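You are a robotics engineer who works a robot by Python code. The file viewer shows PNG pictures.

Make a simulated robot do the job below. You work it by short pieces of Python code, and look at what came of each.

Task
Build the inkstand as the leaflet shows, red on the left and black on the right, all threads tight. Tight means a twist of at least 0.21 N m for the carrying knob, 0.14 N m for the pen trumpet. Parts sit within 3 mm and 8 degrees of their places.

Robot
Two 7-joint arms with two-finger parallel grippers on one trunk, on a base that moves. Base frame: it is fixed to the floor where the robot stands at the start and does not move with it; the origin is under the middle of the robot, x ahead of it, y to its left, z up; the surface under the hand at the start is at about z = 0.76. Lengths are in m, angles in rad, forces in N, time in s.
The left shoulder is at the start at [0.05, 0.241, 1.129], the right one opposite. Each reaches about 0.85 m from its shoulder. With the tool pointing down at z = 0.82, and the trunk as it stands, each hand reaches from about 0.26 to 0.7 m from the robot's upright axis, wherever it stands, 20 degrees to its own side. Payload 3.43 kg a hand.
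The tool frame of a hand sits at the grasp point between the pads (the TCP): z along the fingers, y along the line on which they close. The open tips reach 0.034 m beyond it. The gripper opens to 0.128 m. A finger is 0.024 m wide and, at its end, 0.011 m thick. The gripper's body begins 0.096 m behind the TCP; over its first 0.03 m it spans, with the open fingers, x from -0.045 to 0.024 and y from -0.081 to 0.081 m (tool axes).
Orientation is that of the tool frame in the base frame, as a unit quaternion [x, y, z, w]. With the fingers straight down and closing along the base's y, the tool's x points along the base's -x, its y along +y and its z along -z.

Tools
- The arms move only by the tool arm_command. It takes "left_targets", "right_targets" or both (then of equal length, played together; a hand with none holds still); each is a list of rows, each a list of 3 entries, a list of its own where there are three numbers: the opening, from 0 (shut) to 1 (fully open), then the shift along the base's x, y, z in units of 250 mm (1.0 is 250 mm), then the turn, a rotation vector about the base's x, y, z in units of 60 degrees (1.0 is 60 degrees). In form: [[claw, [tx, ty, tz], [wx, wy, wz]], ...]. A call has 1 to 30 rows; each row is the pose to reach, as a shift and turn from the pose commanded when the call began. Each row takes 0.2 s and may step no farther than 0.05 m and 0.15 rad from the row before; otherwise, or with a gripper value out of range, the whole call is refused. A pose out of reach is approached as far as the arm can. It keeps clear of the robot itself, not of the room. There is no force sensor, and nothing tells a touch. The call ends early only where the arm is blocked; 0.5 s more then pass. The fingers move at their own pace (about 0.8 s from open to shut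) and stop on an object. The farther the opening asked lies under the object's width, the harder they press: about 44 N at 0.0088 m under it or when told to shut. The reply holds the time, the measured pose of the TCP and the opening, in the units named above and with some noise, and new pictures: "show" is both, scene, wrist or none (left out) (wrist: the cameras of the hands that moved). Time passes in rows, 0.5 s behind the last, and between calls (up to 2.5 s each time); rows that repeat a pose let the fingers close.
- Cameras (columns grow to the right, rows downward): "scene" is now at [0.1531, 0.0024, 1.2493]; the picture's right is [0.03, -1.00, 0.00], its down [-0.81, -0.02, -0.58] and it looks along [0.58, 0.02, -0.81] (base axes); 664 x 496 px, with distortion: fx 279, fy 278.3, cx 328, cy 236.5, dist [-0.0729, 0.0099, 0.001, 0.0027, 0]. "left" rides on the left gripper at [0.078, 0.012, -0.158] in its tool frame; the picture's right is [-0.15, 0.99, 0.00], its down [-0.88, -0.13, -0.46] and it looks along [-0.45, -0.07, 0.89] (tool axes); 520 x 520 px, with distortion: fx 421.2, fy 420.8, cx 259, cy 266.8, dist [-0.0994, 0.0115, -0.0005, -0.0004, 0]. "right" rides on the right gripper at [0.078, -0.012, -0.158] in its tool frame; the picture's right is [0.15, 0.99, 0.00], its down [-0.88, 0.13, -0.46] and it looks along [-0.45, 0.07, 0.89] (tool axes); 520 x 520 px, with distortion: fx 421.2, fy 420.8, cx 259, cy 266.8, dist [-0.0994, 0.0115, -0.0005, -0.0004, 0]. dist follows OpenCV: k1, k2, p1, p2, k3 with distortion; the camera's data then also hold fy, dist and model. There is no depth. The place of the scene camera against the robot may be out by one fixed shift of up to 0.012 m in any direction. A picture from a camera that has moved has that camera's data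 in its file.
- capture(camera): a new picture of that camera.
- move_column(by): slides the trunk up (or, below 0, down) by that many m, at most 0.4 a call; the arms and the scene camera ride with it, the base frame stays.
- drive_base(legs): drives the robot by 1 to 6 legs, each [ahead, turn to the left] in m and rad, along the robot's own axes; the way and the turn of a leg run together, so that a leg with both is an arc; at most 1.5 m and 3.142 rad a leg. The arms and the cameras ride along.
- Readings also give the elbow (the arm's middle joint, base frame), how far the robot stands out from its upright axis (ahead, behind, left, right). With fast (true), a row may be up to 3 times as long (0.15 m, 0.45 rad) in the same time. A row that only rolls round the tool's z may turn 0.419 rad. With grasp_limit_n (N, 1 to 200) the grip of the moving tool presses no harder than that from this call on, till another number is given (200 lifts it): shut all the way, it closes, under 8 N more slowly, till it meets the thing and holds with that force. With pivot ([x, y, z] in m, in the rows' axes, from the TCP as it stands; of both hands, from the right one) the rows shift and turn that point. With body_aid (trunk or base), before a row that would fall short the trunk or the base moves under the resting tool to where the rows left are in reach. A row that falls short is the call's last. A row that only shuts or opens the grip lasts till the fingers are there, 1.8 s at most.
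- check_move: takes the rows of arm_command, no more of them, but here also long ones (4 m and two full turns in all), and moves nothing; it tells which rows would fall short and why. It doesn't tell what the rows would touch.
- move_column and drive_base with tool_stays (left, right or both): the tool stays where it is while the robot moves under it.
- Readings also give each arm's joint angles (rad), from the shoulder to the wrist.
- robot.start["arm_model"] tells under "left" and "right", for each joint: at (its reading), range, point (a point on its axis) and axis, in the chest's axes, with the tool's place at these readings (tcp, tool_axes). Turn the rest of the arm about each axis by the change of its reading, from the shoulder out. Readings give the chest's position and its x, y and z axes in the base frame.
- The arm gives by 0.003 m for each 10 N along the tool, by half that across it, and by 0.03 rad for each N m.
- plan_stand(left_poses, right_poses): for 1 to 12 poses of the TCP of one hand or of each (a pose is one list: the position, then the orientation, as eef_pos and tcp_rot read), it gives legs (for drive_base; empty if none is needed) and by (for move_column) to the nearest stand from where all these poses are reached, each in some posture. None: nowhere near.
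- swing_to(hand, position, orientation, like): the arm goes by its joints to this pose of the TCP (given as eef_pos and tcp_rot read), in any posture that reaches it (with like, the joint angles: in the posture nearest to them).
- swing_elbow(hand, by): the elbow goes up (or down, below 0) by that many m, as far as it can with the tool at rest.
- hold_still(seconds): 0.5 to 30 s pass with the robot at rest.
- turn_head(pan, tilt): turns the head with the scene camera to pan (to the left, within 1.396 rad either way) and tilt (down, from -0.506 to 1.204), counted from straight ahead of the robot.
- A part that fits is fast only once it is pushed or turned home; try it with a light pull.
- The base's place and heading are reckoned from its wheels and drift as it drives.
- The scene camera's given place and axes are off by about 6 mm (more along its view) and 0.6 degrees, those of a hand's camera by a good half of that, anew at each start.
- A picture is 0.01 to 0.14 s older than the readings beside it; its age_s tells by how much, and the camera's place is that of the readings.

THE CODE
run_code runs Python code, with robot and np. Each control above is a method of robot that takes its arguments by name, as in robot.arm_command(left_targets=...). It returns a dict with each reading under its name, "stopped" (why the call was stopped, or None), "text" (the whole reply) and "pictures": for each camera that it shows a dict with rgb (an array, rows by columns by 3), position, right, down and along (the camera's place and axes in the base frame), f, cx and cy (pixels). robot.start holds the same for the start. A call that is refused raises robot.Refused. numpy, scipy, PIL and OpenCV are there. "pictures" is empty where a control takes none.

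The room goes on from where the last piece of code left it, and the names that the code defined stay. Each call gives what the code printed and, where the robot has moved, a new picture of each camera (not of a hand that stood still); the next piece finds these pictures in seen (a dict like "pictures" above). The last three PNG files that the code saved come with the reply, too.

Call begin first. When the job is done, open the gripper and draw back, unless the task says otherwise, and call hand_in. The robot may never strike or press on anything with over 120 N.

Request:
begin()

```text
The code runs in /workdir/runs/start0.
time: 0.0
left_eef_pos: [0.3895, 0.2056, 1.0271]
left_tcp_rot: [0.0, 1.0, 0.0, 0.0]
left_finger_gap: 0.128
left_joint angles: [1.674, 0.845, -1.241, 1.988, -1.333, 1.909, -1.944]
left_elbow: [0.2691, 0.462, 1.1557]
right_eef_pos: [0.3545, -0.1162, 1.1112]
right_tcp_rot: [-0.001, 1.0, -0.001, 0.0]
right_finger_gap: 0.128
right_joint angles: [1.85, 0.527, -1.154, 1.866, -1.141, 2.011, -1.653]
right_elbow: [0.3141, -0.3793, 1.2113]
trunk travel left (down, up): [-0.3, 0.101]
robot x, y, heading: [-0.0001, 0.0052, 0.001]
stands out: [0.434, 0.28, 0.527, 0.448]
chest position: [0.0002, 0.0006, 1.1291]
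chest axes: [[1.0, 0.0, 0.0], [0.0, 1.0, 0.0], [0.0, 0.0, 1.0]]
head pan, tilt: [0.03, 0.949]
at 0 s; pictures: scene, right, left
```

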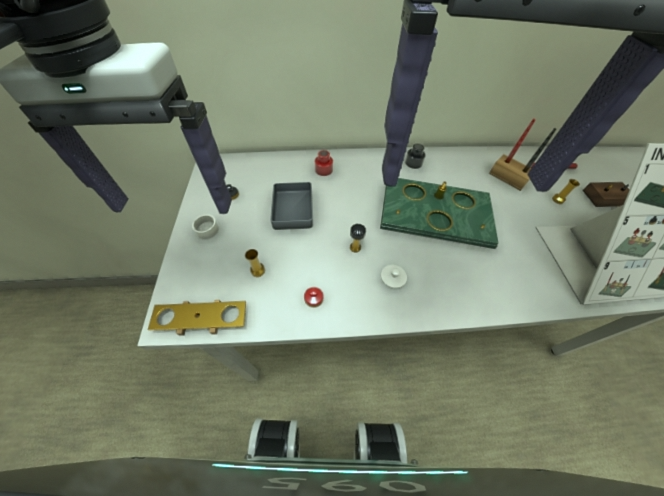

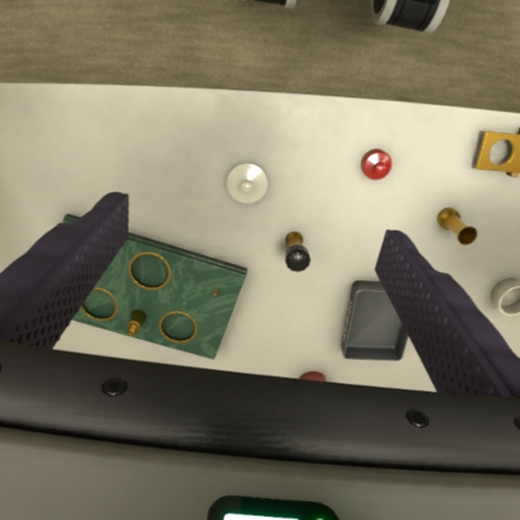

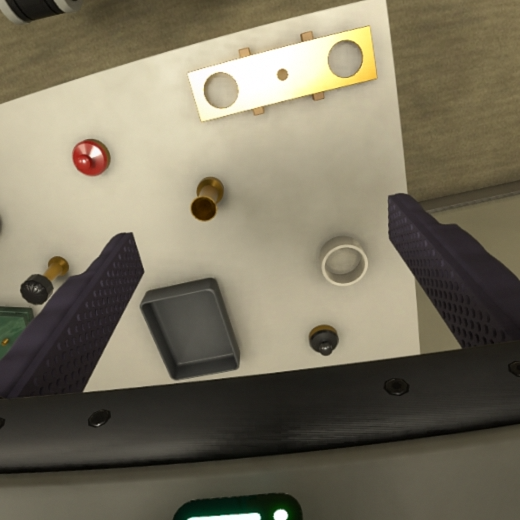

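```python
import cv2, json
from PIL import Image
print(robot.start.keys())
print({k:v for k,v in robot.start.items() if k not in ('pictures','text')})
for k,p in robot.start['pictures'].items():
    print(k,{a:b for a,b in p.items() if a!='rgb'})
def save(p,name,scale=2,box=None):
    im=p['rgb'] if isinstance(p,dict) else p
    if box is not None:
        im=im[box[1]:box[3],box[0]:box[2]]
    im=cv2.resize(im,None,fx=scale,fy=scale,interpolation=cv2.INTER_CUBIC)
    Image.fromarray(im).save(name)
S0=robot.start['pictures']
save(S0['scene'],'s0.png',3,(130,110,664,360))
r=robot.turn_head(pan=-0.8,tilt=0.65)
print(r['text'])
save(r['pictures']['scene'],'s1.png',2)
```

```text
dict_keys(['stopped', 'text', 'time', 'left_eef_pos', 'left_tcp_rot', 'left_finger_gap', 'left_joint angles', 'left_elbow', 'right_eef_pos', 'right_tcp_rot', 'right_finger_gap', 'right_joint angles', 'right_elbow', 'trunk travel left (down, up)', 'robot x, y, heading', 'stands out', 'chest position', 'chest axes', 'head pan, tilt', 'pictures', 'arm_model'])
{'stopped': None, 'time': 0.0, 'left_eef_pos': [0.3895, 0.2056, 1.0271], 'left_tcp_rot': [0.0, 1.0, 0.0, 0.0], 'left_finger_gap': 0.128, 'left_joint angles': [1.674, 0.845, -1.241, 1.988, -1.333, 1.909, -1.944], 'left_elbow': [0.2691, 0.462, 1.1557], 'right_eef_pos': [0.3545, -0.1162, 1.1112], 'right_tcp_rot': [-0.001, 1.0, -0.001, 0.0], 'right_finger_gap': 0.128, 'right_joint angles': [1.85, 0.527, -1.154, 1.866, -1.141, 2.011, -1.653], 'right_elbow': [0.3141, -0.3793, 1.2113], 'trunk travel left (down, up)': [-0.3, 0.101], 'robot x, y, heading': [-0.0001, 0.0052, 0.001], 'stands out': [0.434, 0.28, 0.527, 0.448], 'chest position': [0.0002, 0.0006, 1.1291], 'chest axes': [[1.0, 0.0, 0.0], [0.0, 1.0, 0.0], [0.0, 0.0, 1.0]], 'head pan, tilt': [0.03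, 0.949], 'arm_model': {'left': {'at': [1.67325, 0.84439, -1.24075, 1.98793, -1.33326, 1.91009, -1.94499], 'range': [[-1.15192, 2.96706], [-0.40143, 2.56563], [-2.56563, 2.56563], [0.03491, 2.51327], [-2.86234, 2.86234], [-2.00713, 2.00713], [-3.00197, 3.00197]], 'point': [[0.05, 0.1767, 0.0], [0.05, 0.2411, 0.0], [0.1114, 0.3107, 0.0063], [0.2682, 0.4603, 0.029], [0.3189, 0.3847, 0.0654], [0.3893, 0.2057, 0.1334], [0.3893, 0.2057, 0.0784]], 'axis': [[0.0, -1.0, 0.0], [-0.1023, 0.0, 0.9948], [-0.6606, -0.7476, -0.068], [0.3378, -0.2152, -0.9163], [-0.3452, 0.8773, -0.3334], [0.9305, 0.3663, 0.0003], [-0.0005, 0.0004, 1.0]], 'slides': [False, False, False, False, False, False, False], 'tcp': [0.3894, 0.2056, -0.1026], 'tool_axes': [[-1.0, -0.0009, -0.0005], [-0.0009, 1.0, -0.0004], [0.0005, -0.0004, -1.0]]}, 'right': {'at': [1.84987, 0.52709, -1.15419, 1.86646, -1.14075, 2.00992, -1.65283], 'range': [[-1.15192, 2.96706], [-0.40143, 2.56563], [-2.56563, 2.56563], [0.03491, 2.51327], [-2.86234, 2.86234], [-2.00713, 2.00713], [-3.00197, 3.00197]], 'point': [[0.05, -0.1768, 0.0], [0.05, -0.2412, 0.0], [0.1273, -0.2879, 0.0221], [0.3142, -0.3813, 0.0841], [0.3391, -0.2996, 0.1324], [0.3543, -0.1155, 0.2189], [0.3543, -0.1156, 0.1639]], 'axis': [[0.0, -1.0, 0.0], [0.2755, 0.0, -0.9613], [0.8308, -0.503, 0.2381], [-0.4476, -0.3498, 0.823], [0.0742, 0.9026, 0.424], [-0.9966, 0.0822, -0.0005], [0.0004, -0.0014, -1.0]], 'slides': [False, False, False, False, False, False, False], 'tcp': [0.3543, -0.1158, -0.0171], 'tool_axes': [[-1.0, 0.0002, -0.0004], [0.0002, 1.0, -0.0014], [0.0004, -0.0014, -1.0]]}}}
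scene {'position': array([0.1531, 0.0024, 1.2493]), 'right': array([ 0.029 , -0.9996,  0.    ]), 'down': array([-0.8124, -0.0236, -0.5826]), 'along': array([ 0.5824,  0.0169, -0.8127]), 'f': 279.0, 'cx': 328.0, 'cy': 236.5, 'fy': 278.3, 'dist': array([-0.0729,  0.0099,  0.001 ,  0.0027,  0.    ]), 'model': 'radial', 'age_s': 0.043}
right {'position': array([ 0.2772, -0.1278,  1.2703]), 'right': array([-0.1456,  0.9894, -0.0017]), 'down': array([0.8803, 0.1304, 0.4563]), 'along': array([ 0.4516,  0.065 , -0.8898]), 'f': 421.2, 'cx': 259.0, 'cy': 266.8, 'fy': 420.8, 'dist': array([-0.0994,  0.0115, -0.0005, -0.0004,  0.    ]), 'model': 'radial', 'age_s': 0.027}
left {'position': array([0.3128, 0.2175, 1.1829]), 'right': array([ 0.1454,  0.9894, -0.0023]), 'down': array([ 0.8802, -0.1283,  0.4568]), 'along': array([ 0.4517, -0.0685, -0.8896]), 'f': 421.2, 'cx': 259.0, 'cy': 266.8, 'fy': 420.8, 'dist': array([-0.0994,  0.0115, -0.0005, -0.0004,  0.    ]), 'model': 'radial', 'age_s': 0.025}
time: 1.6
left_eef_pos: [0.3895, 0.2056, 1.027]
left_tcp_rot: [-0.001, 1.0, 0.0, 0.0]
left_finger_gap: 0.128
left_joint angles: [1.674, 0.845, -1.241, 1.988, -1.333, 1.909, -1.944]
left_elbow: [0.2691, 0.462, 1.1557]
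right_eef_pos: [0.3545, -0.1162, 1.1112]
right_tcp_rot: [-0.001, 1.0, -0.001, 0.0]
right_finger_gap: 0.128
right_joint angles: [1.85, 0.527, -1.154, 1.866, -1.141, 2.011, -1.653]
right_elbow: [0.3141, -0.3793, 1.2113]
trunk travel left (down, up): [-0.3, 0.101]
robot x, y, heading: [-0.0001, 0.0052, 0.001]
stands out: [0.434, 0.28, 0.527, 0.448]
chest position: [0.0002, 0.0006, 1.1291]
chest axes: [[1.0, 0.0, 0.0], [0.0, 1.0, 0.0], [0.0, 0.0, 1.0]]
head pan, tilt: [-0.799, 0.649]
at 2 s; pictures: scene, s0.png, s1.png
```

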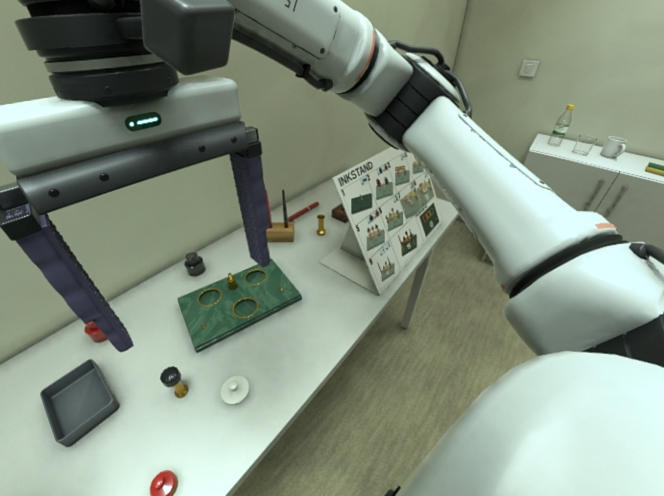

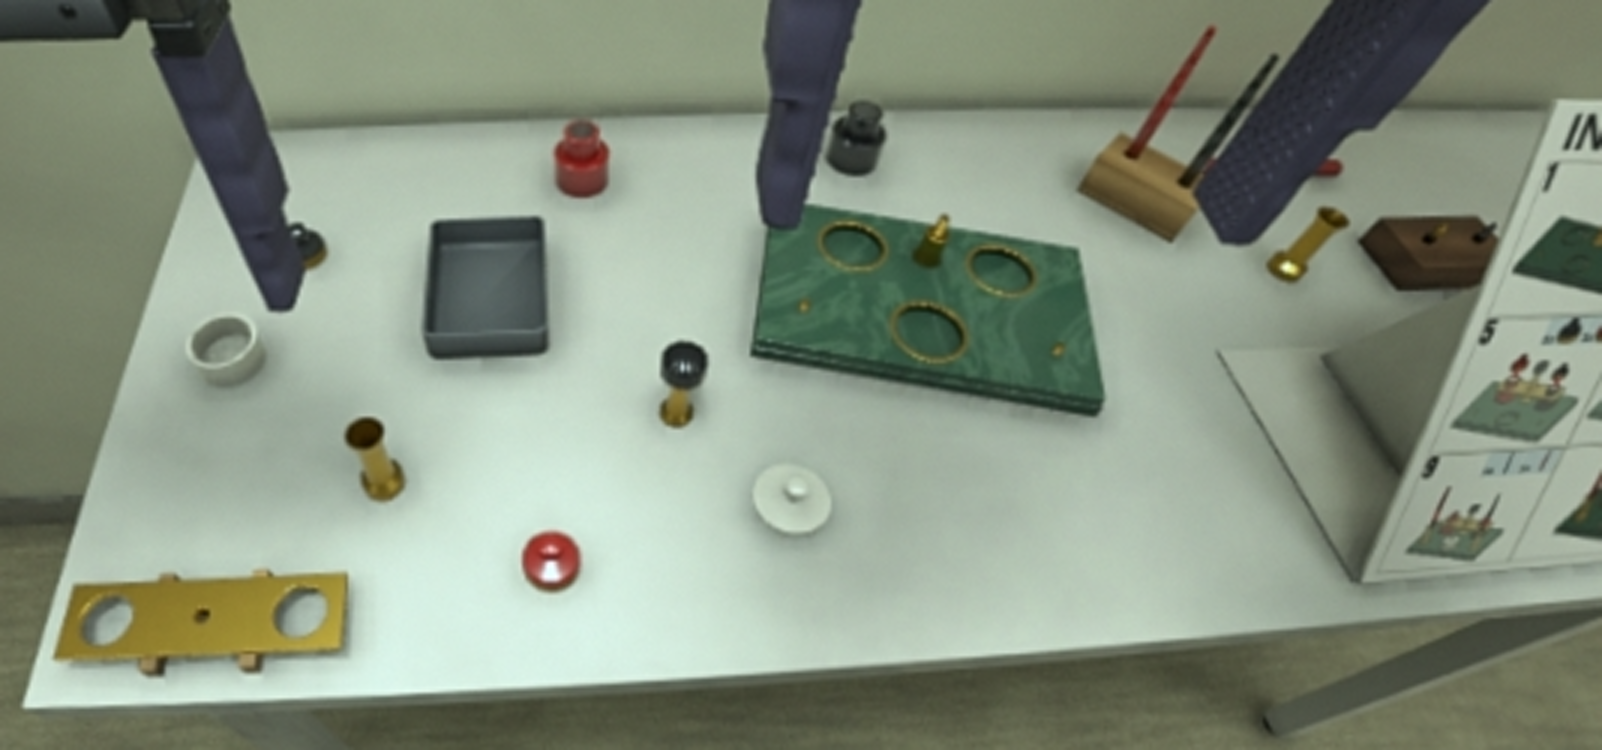

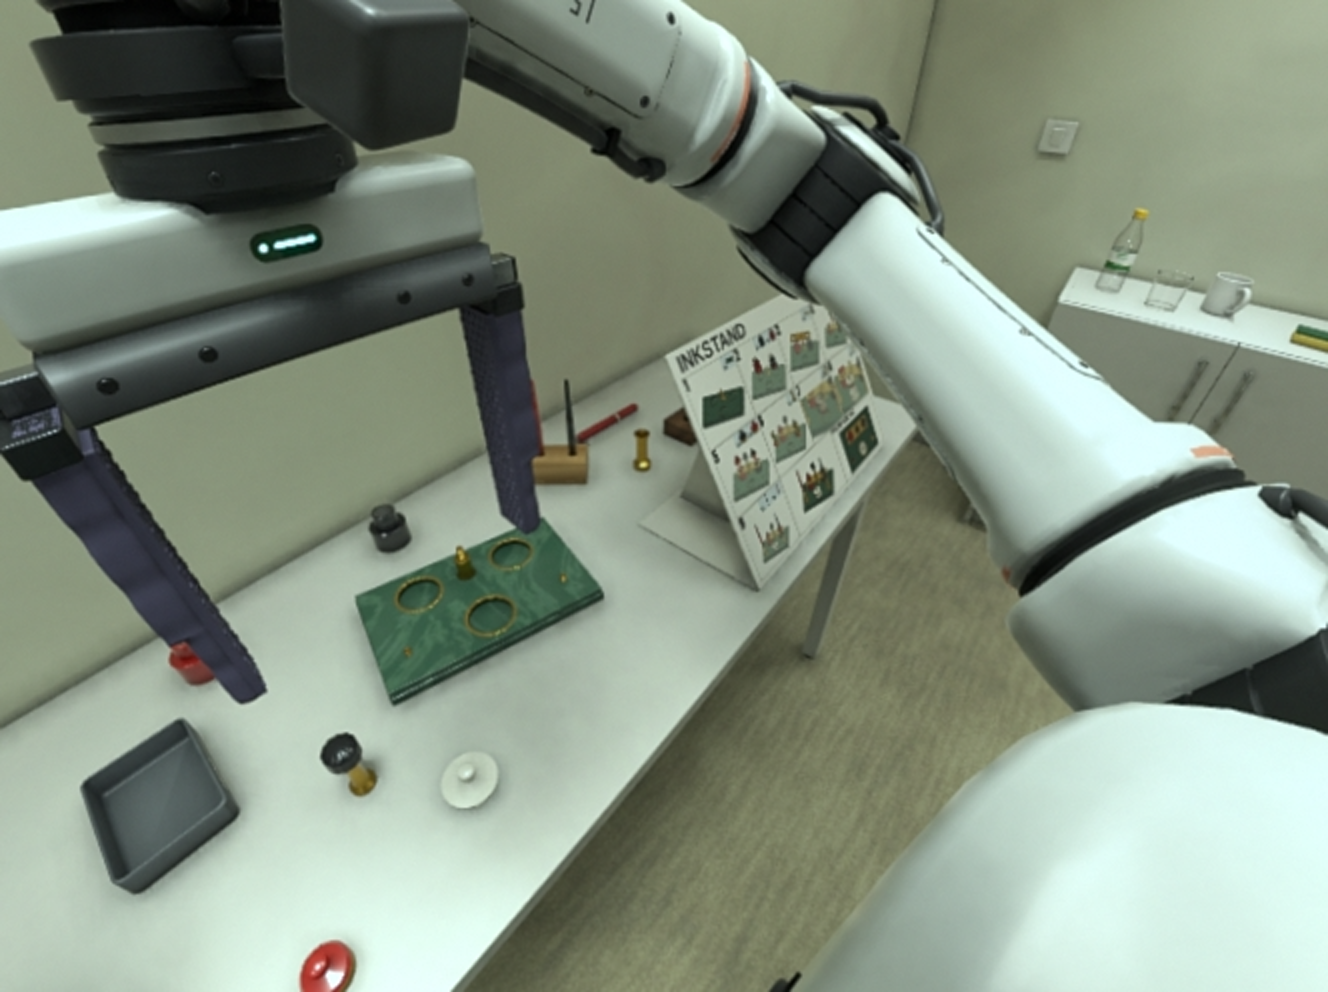

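```python
from scipy.spatial.transform import Rotation as Rot
def Kd(p):
    return np.array([[p['f'],0,p['cx']],[0,p['fy'],p['cy']],[0,0,1.]]),np.array(p['dist'],float)
def camR(p): return np.stack([p['right'],p['down'],p['along']],1)
def ray(p,uv):
    K,d=Kd(p)
    x=cv2.undistortPointsIter(np.array(uv,float).reshape(-1,1,2),K,d,None,None,(3,50,1e-9)).reshape(-1,2)
    v=np.c_[x,np.ones(len(x))]@camR(p).T
    v/=np.linalg.norm(v,axis=1,keepdims=True)
    return v if np.ndim(uv)>1 else v[0]
def onz(p,uv,z=0.76):
    v=ray(p,uv); o=np.array(p['position'])
    t=(z-o[2])/v[...,2]
    return o+v*(t[...,None] if np.ndim(uv)>1 else t)
def proj(p,X):
    K,d=Kd(p)
    Xc=(np.array(X,float).reshape(-1,3)-p['position'])@camR(p)
    u,_=cv2.projectPoints(Xc,np.zeros(3),np.zeros(3),K,d)
    u=u.reshape(-1,2)
    return u if np.ndim(X)>1 else u[0]
def tri(obs):
    A=np.zeros((3,3));b=np.zeros(3)
    for p,uv in obs:
        v=ray(p,uv);M=np.eye(3)-np.outer(v,v);A+=M;b+=M@p['position']
    X=np.linalg.solve(A,b)
    return X,[np.round(proj(p,X)-uv,1) for p,uv in obs]
np.set_printoptions(precision=4,suppress=True,linewidth=150)
s=S0['scene']; s1=r['pictures']['scene']
for n,uv in dict(redbot=(324,170),blkbot=(415,162),blkstop=(232,194),cup=(205,230),trump1=(257,270),plate=(197,318),redstop=(313,298),knob=(356,247),lid=(394,277),baseFL=(380,228),baseFR=(497,246),baseBR=(490,196),penblock=(510,178),trump2=(559,198),leafL=(584,303),tableFL=(138,345),tableBL=(220,153),tableFR=(600,318),dark=(605,200)).items():
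    print(n,onz(s,uv))
print(onz(s1,(379,294)),onz(s1,(441,232)))
print(tri([(s,(584,303)),(s1,(379,294))]))
print(tri([(s,(649,143)),(s1,(333,177))]))
print(tri([(S0['left'],(283,74)),(s,(197,315))]))
print(tri([(S0['left'],(87,159)),(s,(313,294)),(S0['right'],(378,166))]))
print(tri([(S0['right'],(215,293)),(s,(398,212)),(s1,(204,326))]))
```

```text
redbot [0.7182 0.0294 0.76  ]
blkbot [ 0.7595 -0.2154  0.76  ]
blkstop [0.6258 0.2525 0.76  ]
cup [0.5138 0.288  0.76  ]
trump1 [0.4171 0.1522 0.76  ]
plate [0.3141 0.2461 0.76  ]
redstop [0.3613 0.0366 0.76  ]
knob [ 0.4783 -0.047   0.76  ]
lid [ 0.4096 -0.1195  0.76  ]
baseFL [ 0.5303 -0.1016  0.76  ]
baseFR [ 0.4893 -0.3517  0.76  ]
baseBR [ 0.6392 -0.3837  0.76  ]
penblock [ 0.7083 -0.4607  0.76  ]
trump2 [ 0.6412 -0.5657  0.76  ]
leafL [ 0.3598 -0.4867  0.76  ]
tableFL [0.2599 0.3397 0.76  ]
tableBL [0.7858 0.3264 0.76  ]
tableFR [ 0.3296 -0.5045  0.76  ]
dark [ 0.6409 -0.6929  0.76  ]
[ 0.3672 -0.4821  0.76  ] [ 0.377  -0.8282  0.76  ]
(array([ 0.3478, -0.452 ,  0.7964]), [array([-0. , -1.8]), array([0.9, 1.1])])
(array([ 0.4967, -0.4552,  1.0302]), [array([ 0.4, -2.1]), array([0.8, 1.3])])
(array([0.3243, 0.2404, 0.766 ]), [array([ 3.8, -8.4]), array([ 3.3, -3.5])])
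(array([0.3755, 0.0337, 0.7606]), [array([ 2.3, -4.8]), array([ 1.9, -3.1]), array([ 0.6, -1.2])])
(array([ 0.5844, -0.1441,  0.7586]), [array([ 1.4, -1.5]), array([-1.7, -1.6]), array([ 2.6, -1. ])])
at 2 s; pictures: none, as the robot has not moved
```

```python
ST={'r':r}
CLAW={'left':1.0,'right':1.0}
R0=Rot.from_quat([0,1,0,0])
def upd(r):
    ST['r']=r; return r
def pose(h,r=None):
    r=r or ST['r']
    return np.array(r[h+'_eef_pos']),Rot.from_quat(r[h+'_tcp_rot'])
def Rd(yaw=0,tilt=0,roll=0):
    # tool down; tilt: fingers forward (about closing axis), yaw about base z (deg)
    return Rot.from_euler('z',yaw,degrees=True)*Rot.from_euler('y',-tilt,degrees=True)*Rot.from_euler('x',roll,degrees=True)*R0
def row(c,dp,w): return [float(c),[float(x) for x in np.array(dp)/0.25],[float(x) for x in np.array(w)/(np.pi/3)]]
def brief(h,r=None):
    r=r or ST['r']; p,R=pose(h,r)
    e=(R*R0.inv()).as_euler('ZYX',degrees=True)
    print(h,'t',r['time'],'pos',p,'yaw %.2f tilt %.2f roll %.2f'%(e[0],-e[1],e[2]),'gap',r[h+'_finger_gap'],'q',r[h+'_joint angles'],'STOP '+str(r['stopped']) if r['stopped'] else '')
def mkrows(dp,w,c,step=0.035,astep=0.12,hold=0):
    n=int(max(1,np.ceil(np.linalg.norm(dp)/step),np.ceil(np.linalg.norm(w)/astep)))
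    return [row(c,np.array(dp)*i/n,np.array(w)*i/n) for i in range(1,n+1)]+[row(c,dp,w)]*hold
def rel(h,dp=(0,0,0),w=(0,0,0),claw=None,step=0.035,astep=0.12,hold=0,quiet=False,**kw):
    if claw is not None: CLAW[h]=claw
    dp=np.array(dp,float);w=np.array(w,float)
    n=int(max(1,np.ceil(np.linalg.norm(dp)/step),np.ceil(np.linalg.norm(w)/astep)))
    k=int(np.ceil((n+hold)/29))
    for i in range(k):
        rows=mkrows(dp/k,w/k,CLAW[h],step,astep,hold if i==k-1 else 0)
        r=upd(robot.arm_command(**{h+'_targets':rows},**kw))
        if r['stopped']:
            print('STOPPED',r['stopped']);break
    if not quiet: brief(h)
    return r
def delta(h,p=None,R=None):
    p0,Rc=pose(h)
    dp=np.zeros(3) if p is None else np.array(p,float)-p0
    w=np.zeros(3) if R is None else (R*Rc.inv()).as_rotvec()
    return dp,w
def goto(h,p=None,R=None,**kw):
    dp,w=delta(h,p,R)
    return rel(h,dp,w,**kw)
def check(h,p=None,R=None):
    dp,w=delta(h,p,R)
    n=8
    t=robot.check_move(**{h+'_targets':[row(CLAW[h],dp*i/n,w*i/n) for i in range(1,n+1)]})
    print(t['text'] if isinstance(t,dict) else t)
def cap(c):
    r=robot.capture(camera=c)
    return r['pictures'][c]
check('right',(0.25,-0.45,1.1),Rd(0,20))
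check('right',(0.26,-0.63,1.04),Rd(0,45))
t=robot.capture(camera='right');print(t['text'],t.keys())
```

```text
right hand would fall short: row 6, 7, 8 (row 6: joint 6 at its end (1 is at the shoulder); short by 0.006 m and 0.0 rad; another posture of the arm reaches the last pose; with body_aid the robot looks for a place from which the rows are in reach)
right hand would fall short: row 7, 8 (row 7: joint 7 at its end (1 is at the shoulder); short by 0.065 m and 0.105 rad; another posture of the arm reaches the last pose; with body_aid the robot looks for a place from which the rows are in reach)
taken dict_keys(['stopped', 'text', 'taken', 'pictures'])
at 2 s; pictures: scene
```

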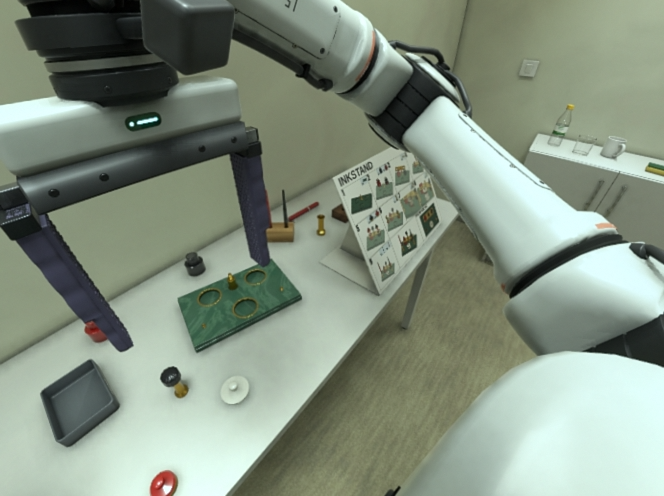

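```python
AM=robot.start['arm_model']
def fk(h,q,chest=None,allp=False):
    m=AM[h]; R=np.eye(3); t=np.zeros(3); pts=[];axs=[]
    for i in range(7):
        a=np.array(m['axis'][i]);a/=np.linalg.norm(a);p=np.array(m['point'][i])
        pts.append(R@p+t);axs.append(R@a)
        Ri=Rot.from_rotvec(a*(q[i]-m['at'][i])).as_matrix()
        t=R@(p-Ri@p)+t; R=R@Ri
    P=R@np.array(m['tcp'])+t; Rt=R@np.array(m['tool_axes']).T
    c=np.array(ST['r']['chest position']) if chest is None else np.array(chest)
    C=np.array(ST['r']['chest axes']).T
    if allp: return C@P+c,C@Rt,np.array(pts)@C.T+c,np.array(axs)@C.T
    return C@P+c,C@Rt
from scipy.optimize import least_squares
def ik(h,p,R,q0,chest=None,wq=0.01,margin=0.05):
    rg=np.array(AM[h]['range']); q0=np.clip(q0,rg[:,0]+margin+1e-3,rg[:,1]-margin-1e-3)
    def f(q):
        P,Rt=fk(h,q,chest)
        return np.r_[(P-p)*5,(Rot.from_matrix(Rt)*R.inv()).as_rotvec(),wq*(q-q0)]
    s=least_squares(f,q0,bounds=(rg[:,0]+margin,rg[:,1]-margin))
    e=f(s.x)
    return s.x,np.linalg.norm(e[:3])/5,np.linalg.norm(e[3:6])
print(fk('right',ST['r']['right_joint angles']))
for p,R in [((0.26,-0.63,1.04),Rd(0,45)),((0.28,-0.6,1.04),Rd(-20,45)),((0.3,-0.55,1.06),Rd(-30,40))]:
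    print(ik('right',np.array(p),R,ST['r']['right_joint angles']))
    check('right',p,R)
```

```text
(array([ 0.3546, -0.1154,  1.1121]), array([[-1.    ,  0.0004,  0.0006],
       [ 0.0004,  1.    , -0.0022],
       [-0.0006, -0.0022, -1.    ]]))
(array([ 1.3121,  2.4215, -1.2463,  2.1975, -1.5718,  0.8136, -2.952 ]), np.float64(0.031982660975734885), np.float64(0.34907723369626315))
right hand would fall short: row 7, 8 (row 7: joint 7 at its end (1 is at the shoulder); short by 0.065 m and 0.105 rad; another posture of the arm reaches the last pose; with body_aid the robot looks for a place from which the rows are in reach)
(array([ 1.7785,  2.3342, -1.3499,  2.1704, -1.6232,  1.1859, -2.952 ]), np.float64(0.0002748474006342301), np.float64(0.002731675007220578))
every row is in reach
(array([ 1.9283,  2.1071, -1.3217,  2.3038, -1.7785,  1.5614, -2.501 ]), np.float64(3.905149850933956e-05), np.float64(0.0002778496931660612))
every row is in reach
at 2 s; pictures: scene
```

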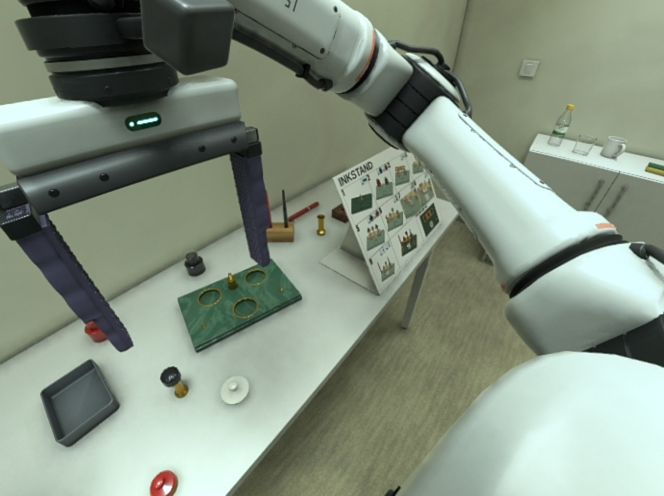

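```python
goto('right',(0.28,-0.6,1.04),Rd(-20,45))
L1=cap('right')
save(np.ascontiguousarray(L1['rgb'][::-1,::-1]),'l1.png',3)
```

```text
right t 5.0 pos [ 0.2779 -0.6011  1.0409] yaw -20.22 tilt 45.23 roll 0.31 gap 0.128 q [2.035, 2.309, -1.433, 2.166, -1.696, 1.365, -2.981]
at 5 s; pictures: scene, right, l1.png
```

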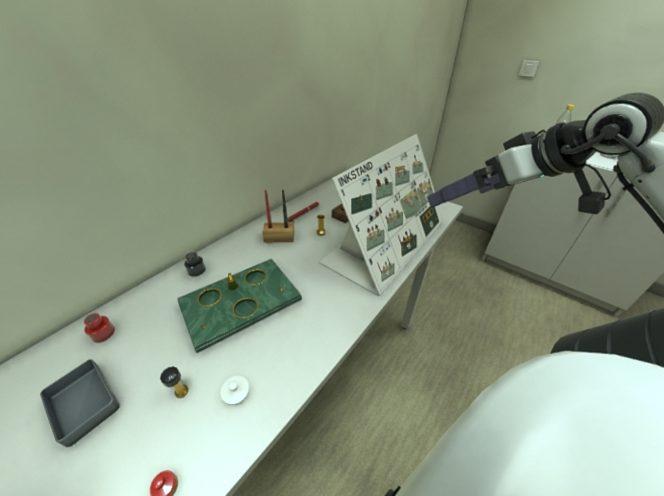

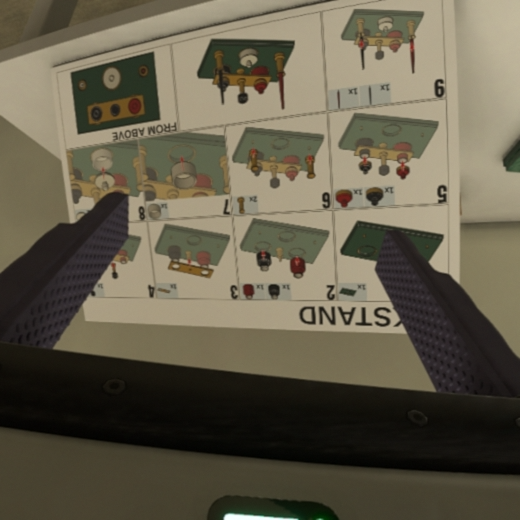

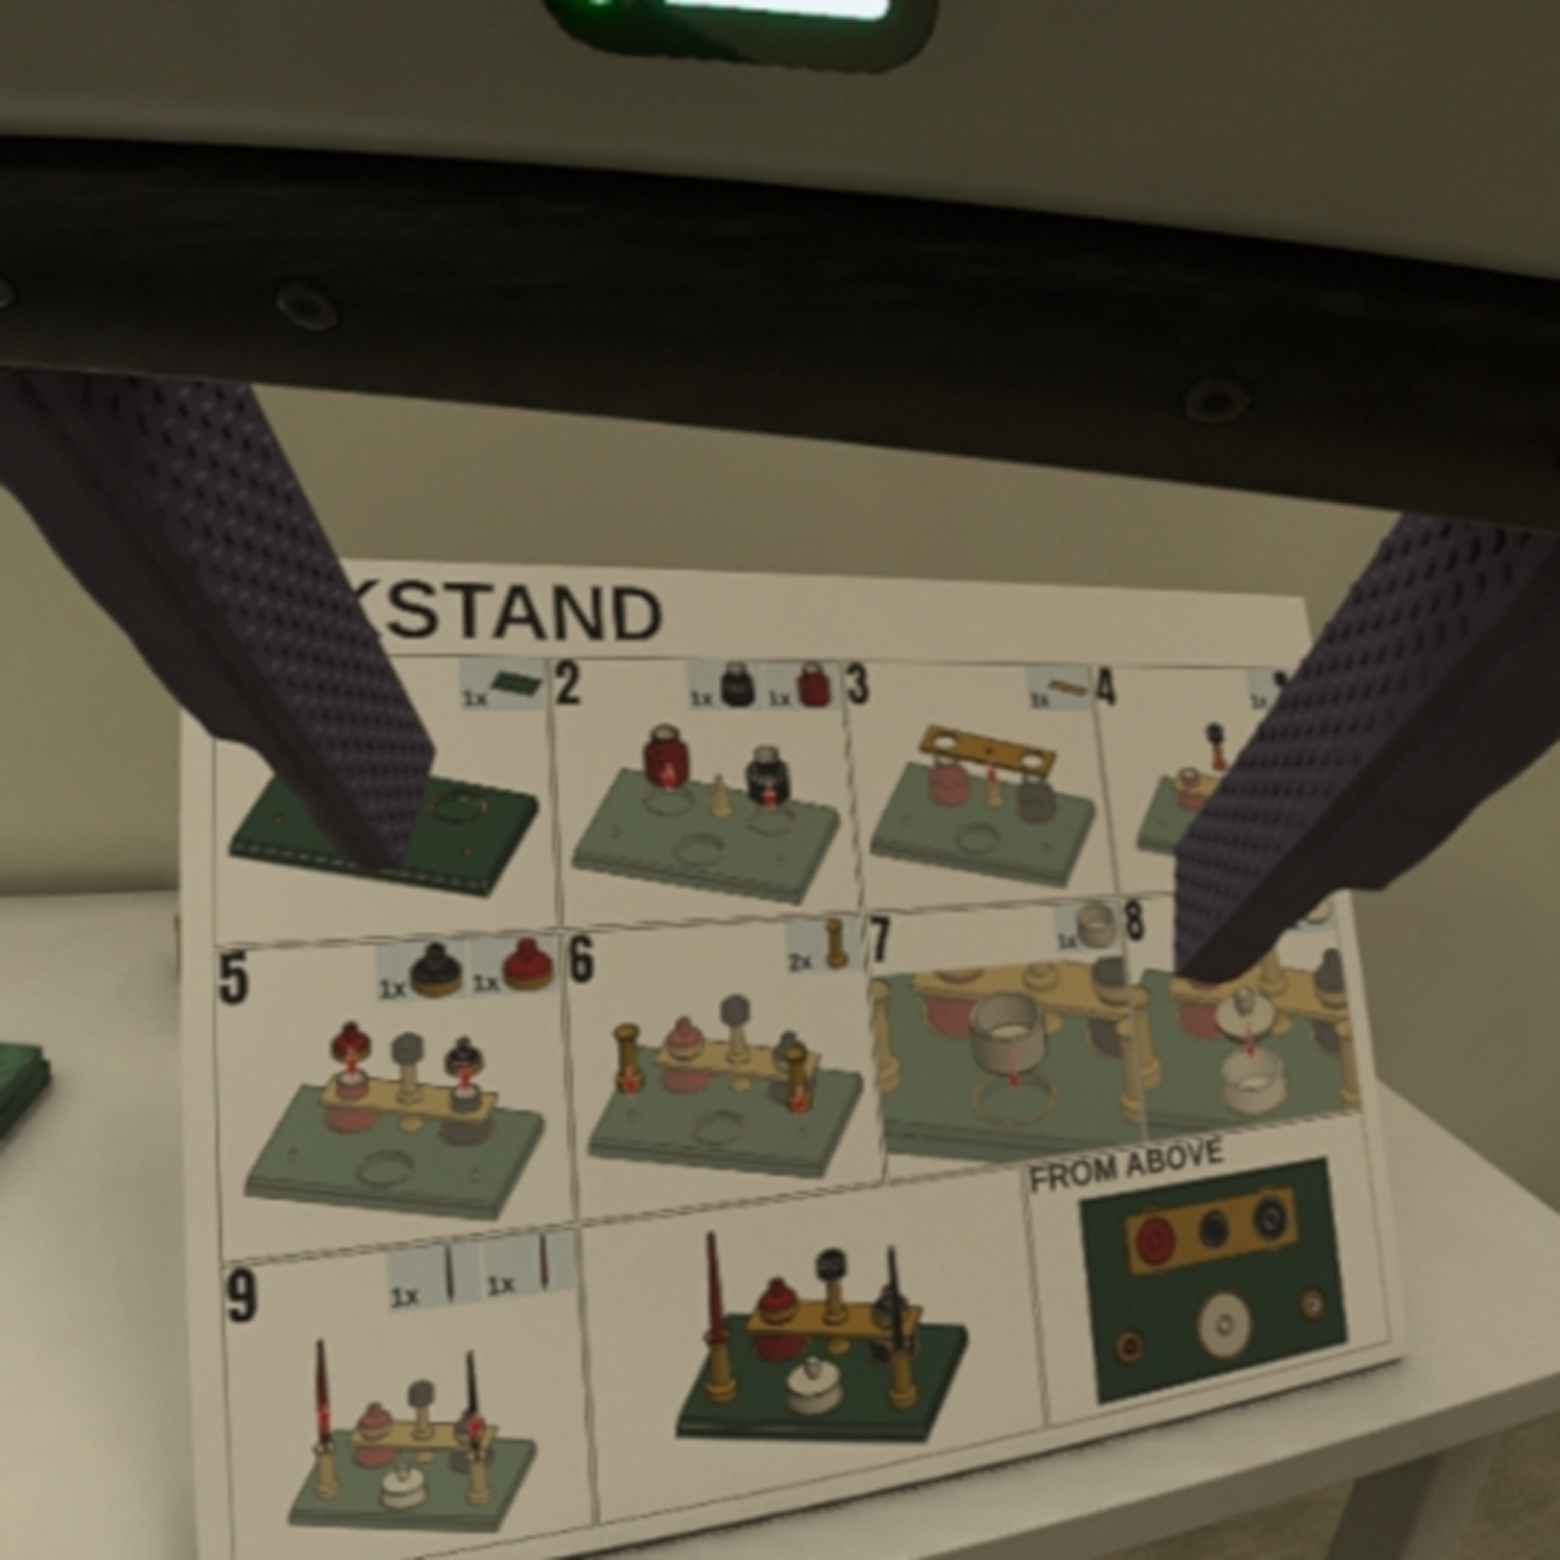

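```python
s2=seen['scene']
print(tri([(s2,(416,134)),(L1,(85,321))]))
print(tri([(s2,(441,222)),(L1,(52,67))]))
print(tri([(s2,(333,177)),(s,(649,143))]))
check('right',(0.36,-0.70,1.09),Rd(-20,45))
```

```text
(array([ 0.5543, -0.892 ,  1.0198]), [array([ 0.6, -1.2]), array([ 1.8, -2.6])])
(array([ 0.4184, -0.9227,  0.7396]), [array([-0.2, -1.5]), array([ 0.9, -4.6])])
(array([ 0.4977, -0.4565,  1.0296]), [array([0.8, 1.3]), array([ 0.4, -2.2])])
right hand would fall short: row 5, 6, 7, 8 (row 5: joint 7 at its end (1 is at the shoulder); short by 0.013 m and 0.0 rad; another posture of the arm reaches the last pose; with body_aid the robot looks for a place from which the rows are in reach)
at 5 s; pictures: scene
```

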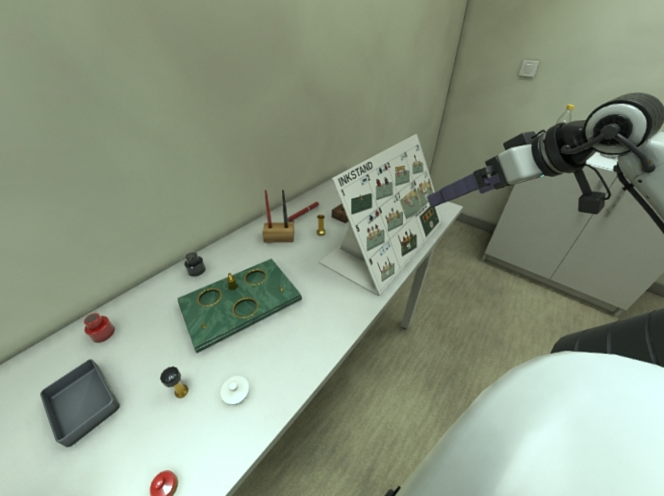

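```python
check('right',(0.39,-0.70,1.08),Rd(-32,42))
goto('right',(0.39,-0.70,1.08),Rd(-32,42))
L2=cap('right')
def flip(p,gain=1.5): return np.clip(np.ascontiguousarray(p['rgb'][::-1,::-1])*gain,0,255).astype(np.uint8)
save(flip(L2),'l2.png',3,(0,150,520,520))
```

```text
every row is in reach
right t 6.4 pos [ 0.3922 -0.6964  1.0801] yaw -32.04 tilt 41.82 roll -0.06 gap 0.128 q [1.904, 1.794, -1.407, 1.639, -1.874, 1.379, -2.798]
at 6 s; pictures: scene, right, l2.png
```

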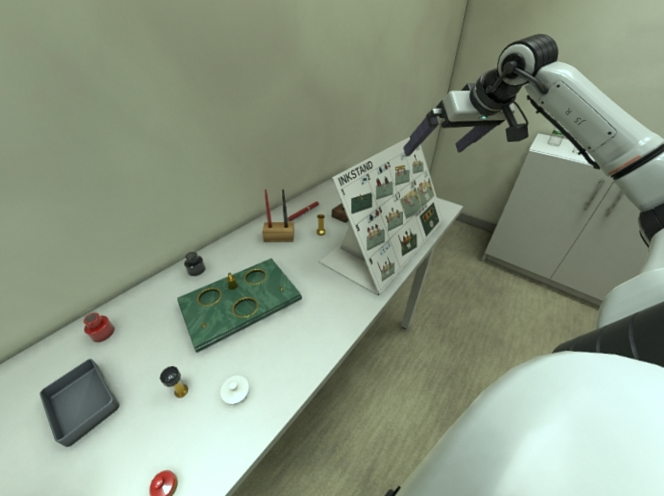

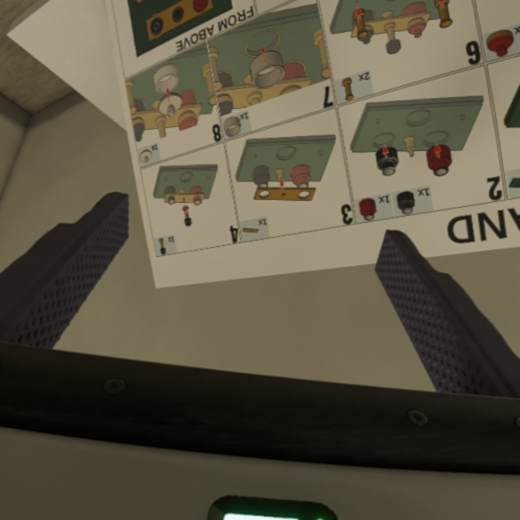

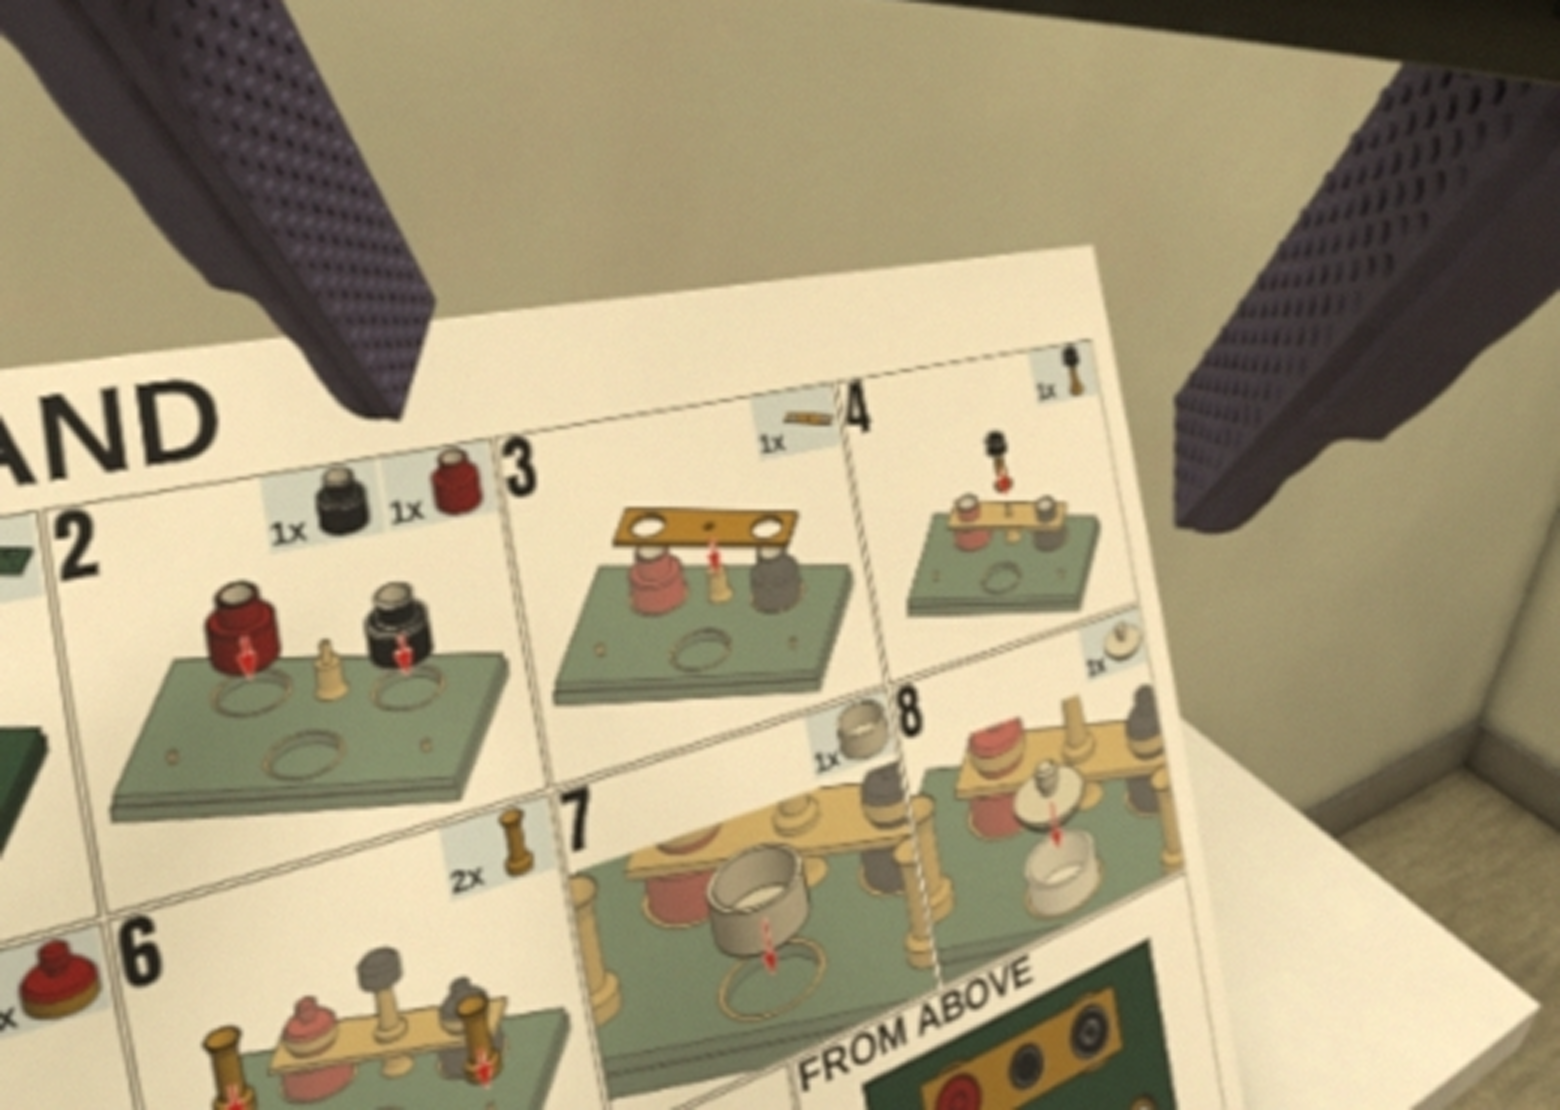

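```python
check('right',(0.34,-0.60,0.97),Rd(-22,38))
goto('right',(0.34,-0.60,1.0),Rd(-22,38))
goto('right',(0.34,-0.60,0.97),Rd(-22,38))
L3=cap('right')
save(flip(L3),'l3.png',3,(0,150,520,520))
```

```text
every row is in reach
right t 7.7 pos [ 0.3391 -0.6005  0.9982] yaw -22.36 tilt 38.03 roll 0.15 gap 0.128 q [1.909, 2.089, -1.564, 2.07, -1.805, 1.29, -2.78] 
right t 8.4 pos [ 0.3387 -0.6004  0.9703] yaw -21.55 tilt 37.85 roll -0.41 gap 0.128 q [1.929, 2.115, -1.674, 2.082, -1.861, 1.216, -2.786]
at 8 s; pictures: scene, right, l3.png
```

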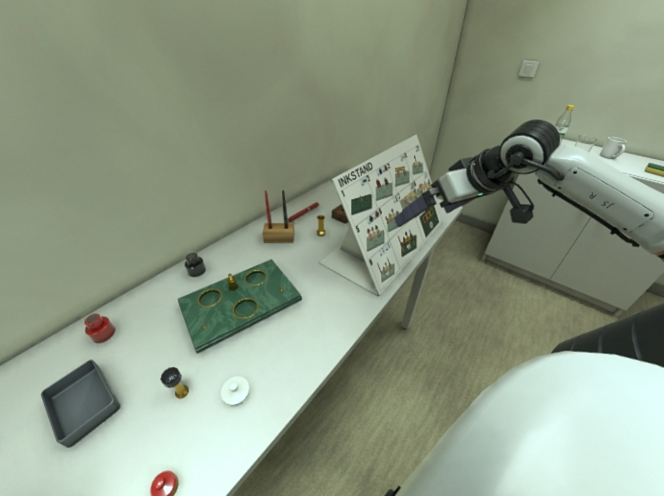

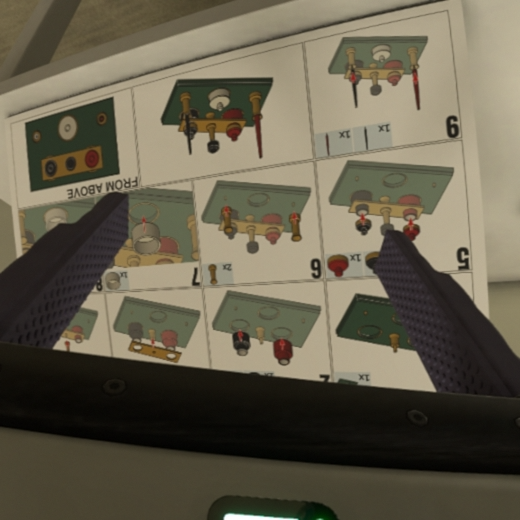

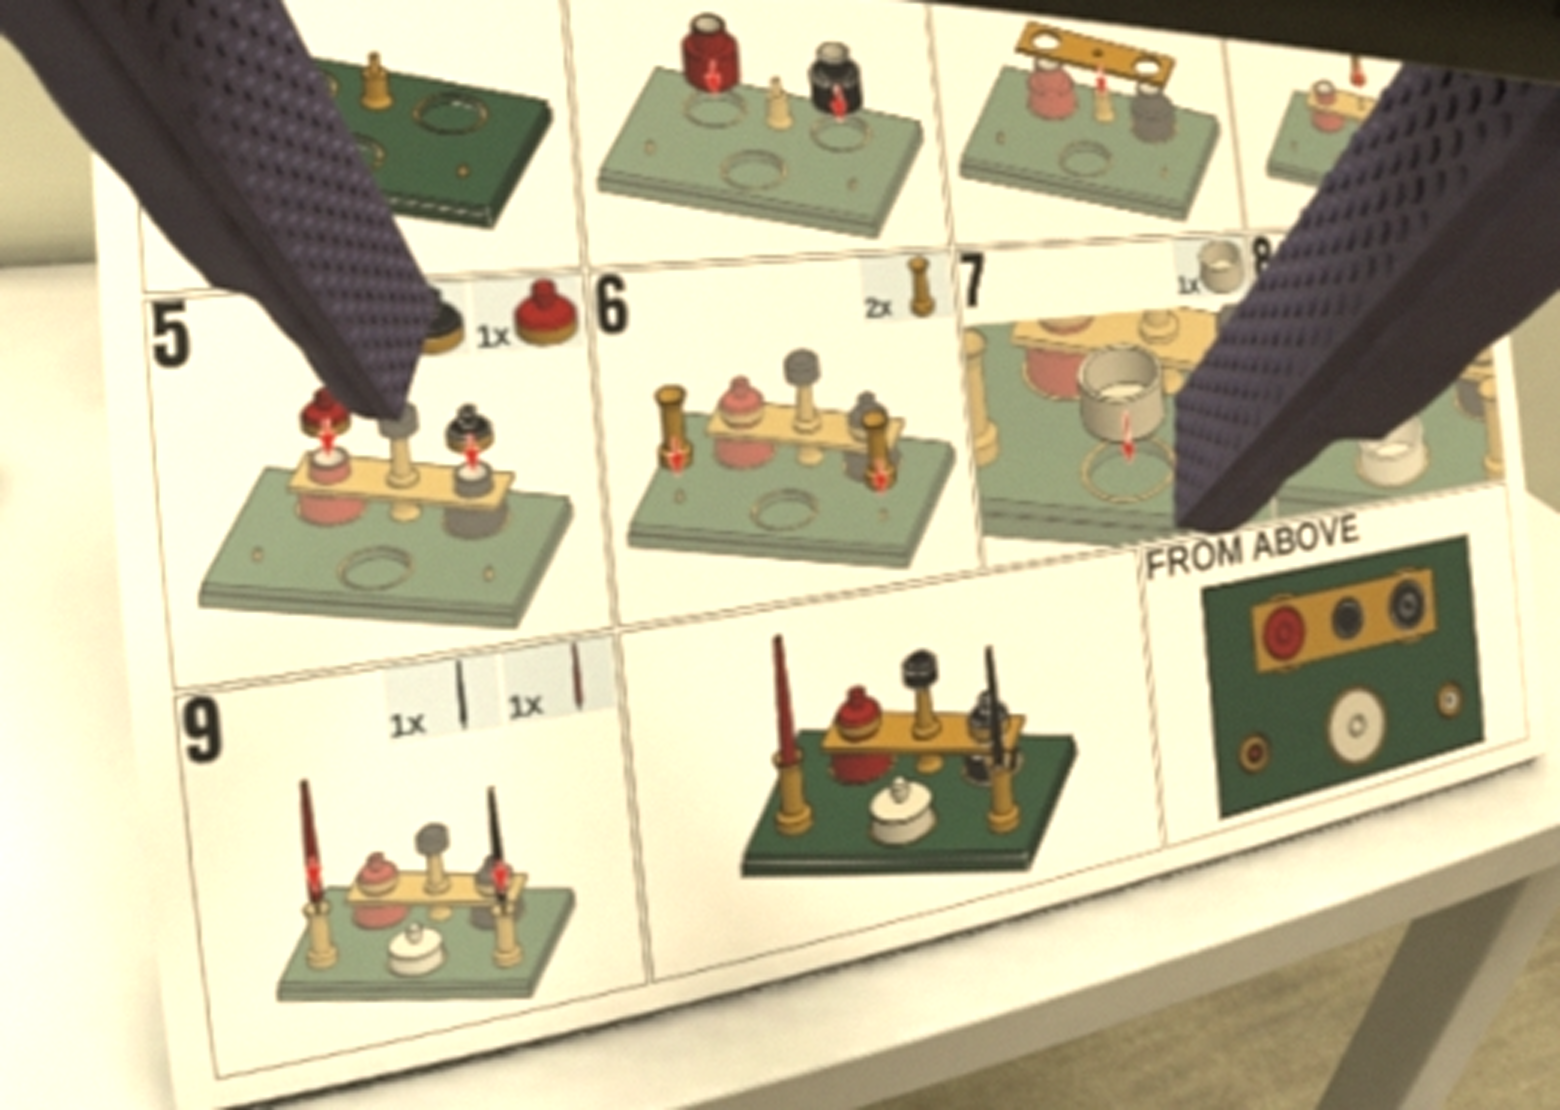

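```python
goto('right',(0.31,-0.55,1.10),Rd(-25,35))
goto('right',(0.42,-0.30,1.12),Rd(-10,15))
upd(robot.turn_head(pan=-0.25,tilt=0.85))
check('right',(0.56,-0.24,1.0),Rd(0,0))
goto('right',(0.58,-0.24,1.0),Rd(0,0))
V={}
def snap(name,c='right',wait=0.5):
    r=upd(robot.hold_still(seconds=wait))
    p=cap(c); p=dict(p); p['hand']=c
    if c!='scene':
        p['tp'],p['tR']=pose(c,r); p['q']=r[c+'_joint angles']
    V[name]=p
    return p
p=snap('a1'); save(p,'a1.png',3,(0,0,520,400))
```

```text
right t 9.9 pos [ 0.3109 -0.5494  1.1001] yaw -24.74 tilt 35.04 roll 0.05 gap 0.128 q [1.955, 1.93, -1.204, 2.126, -1.655, 1.749, -2.601] 
right t 11.9 pos [ 0.4225 -0.3019  1.1203] yaw -10.65 tilt 15.12 roll 0.02 gap 0.128 q [2.037, 1.061, -1.393, 1.915, -1.379, 1.909, -2.075] 
every row is in reach
right t 15.0 pos [ 0.5773 -0.2399  0.9994] yaw -0.11 tilt -0.11 roll 0.11 gap 0.128 q [1.765, 0.545, -1.557, 1.11, -1.47, 1.747, -2.562]
at 16 s; pictures: scene, right, a1.png
```

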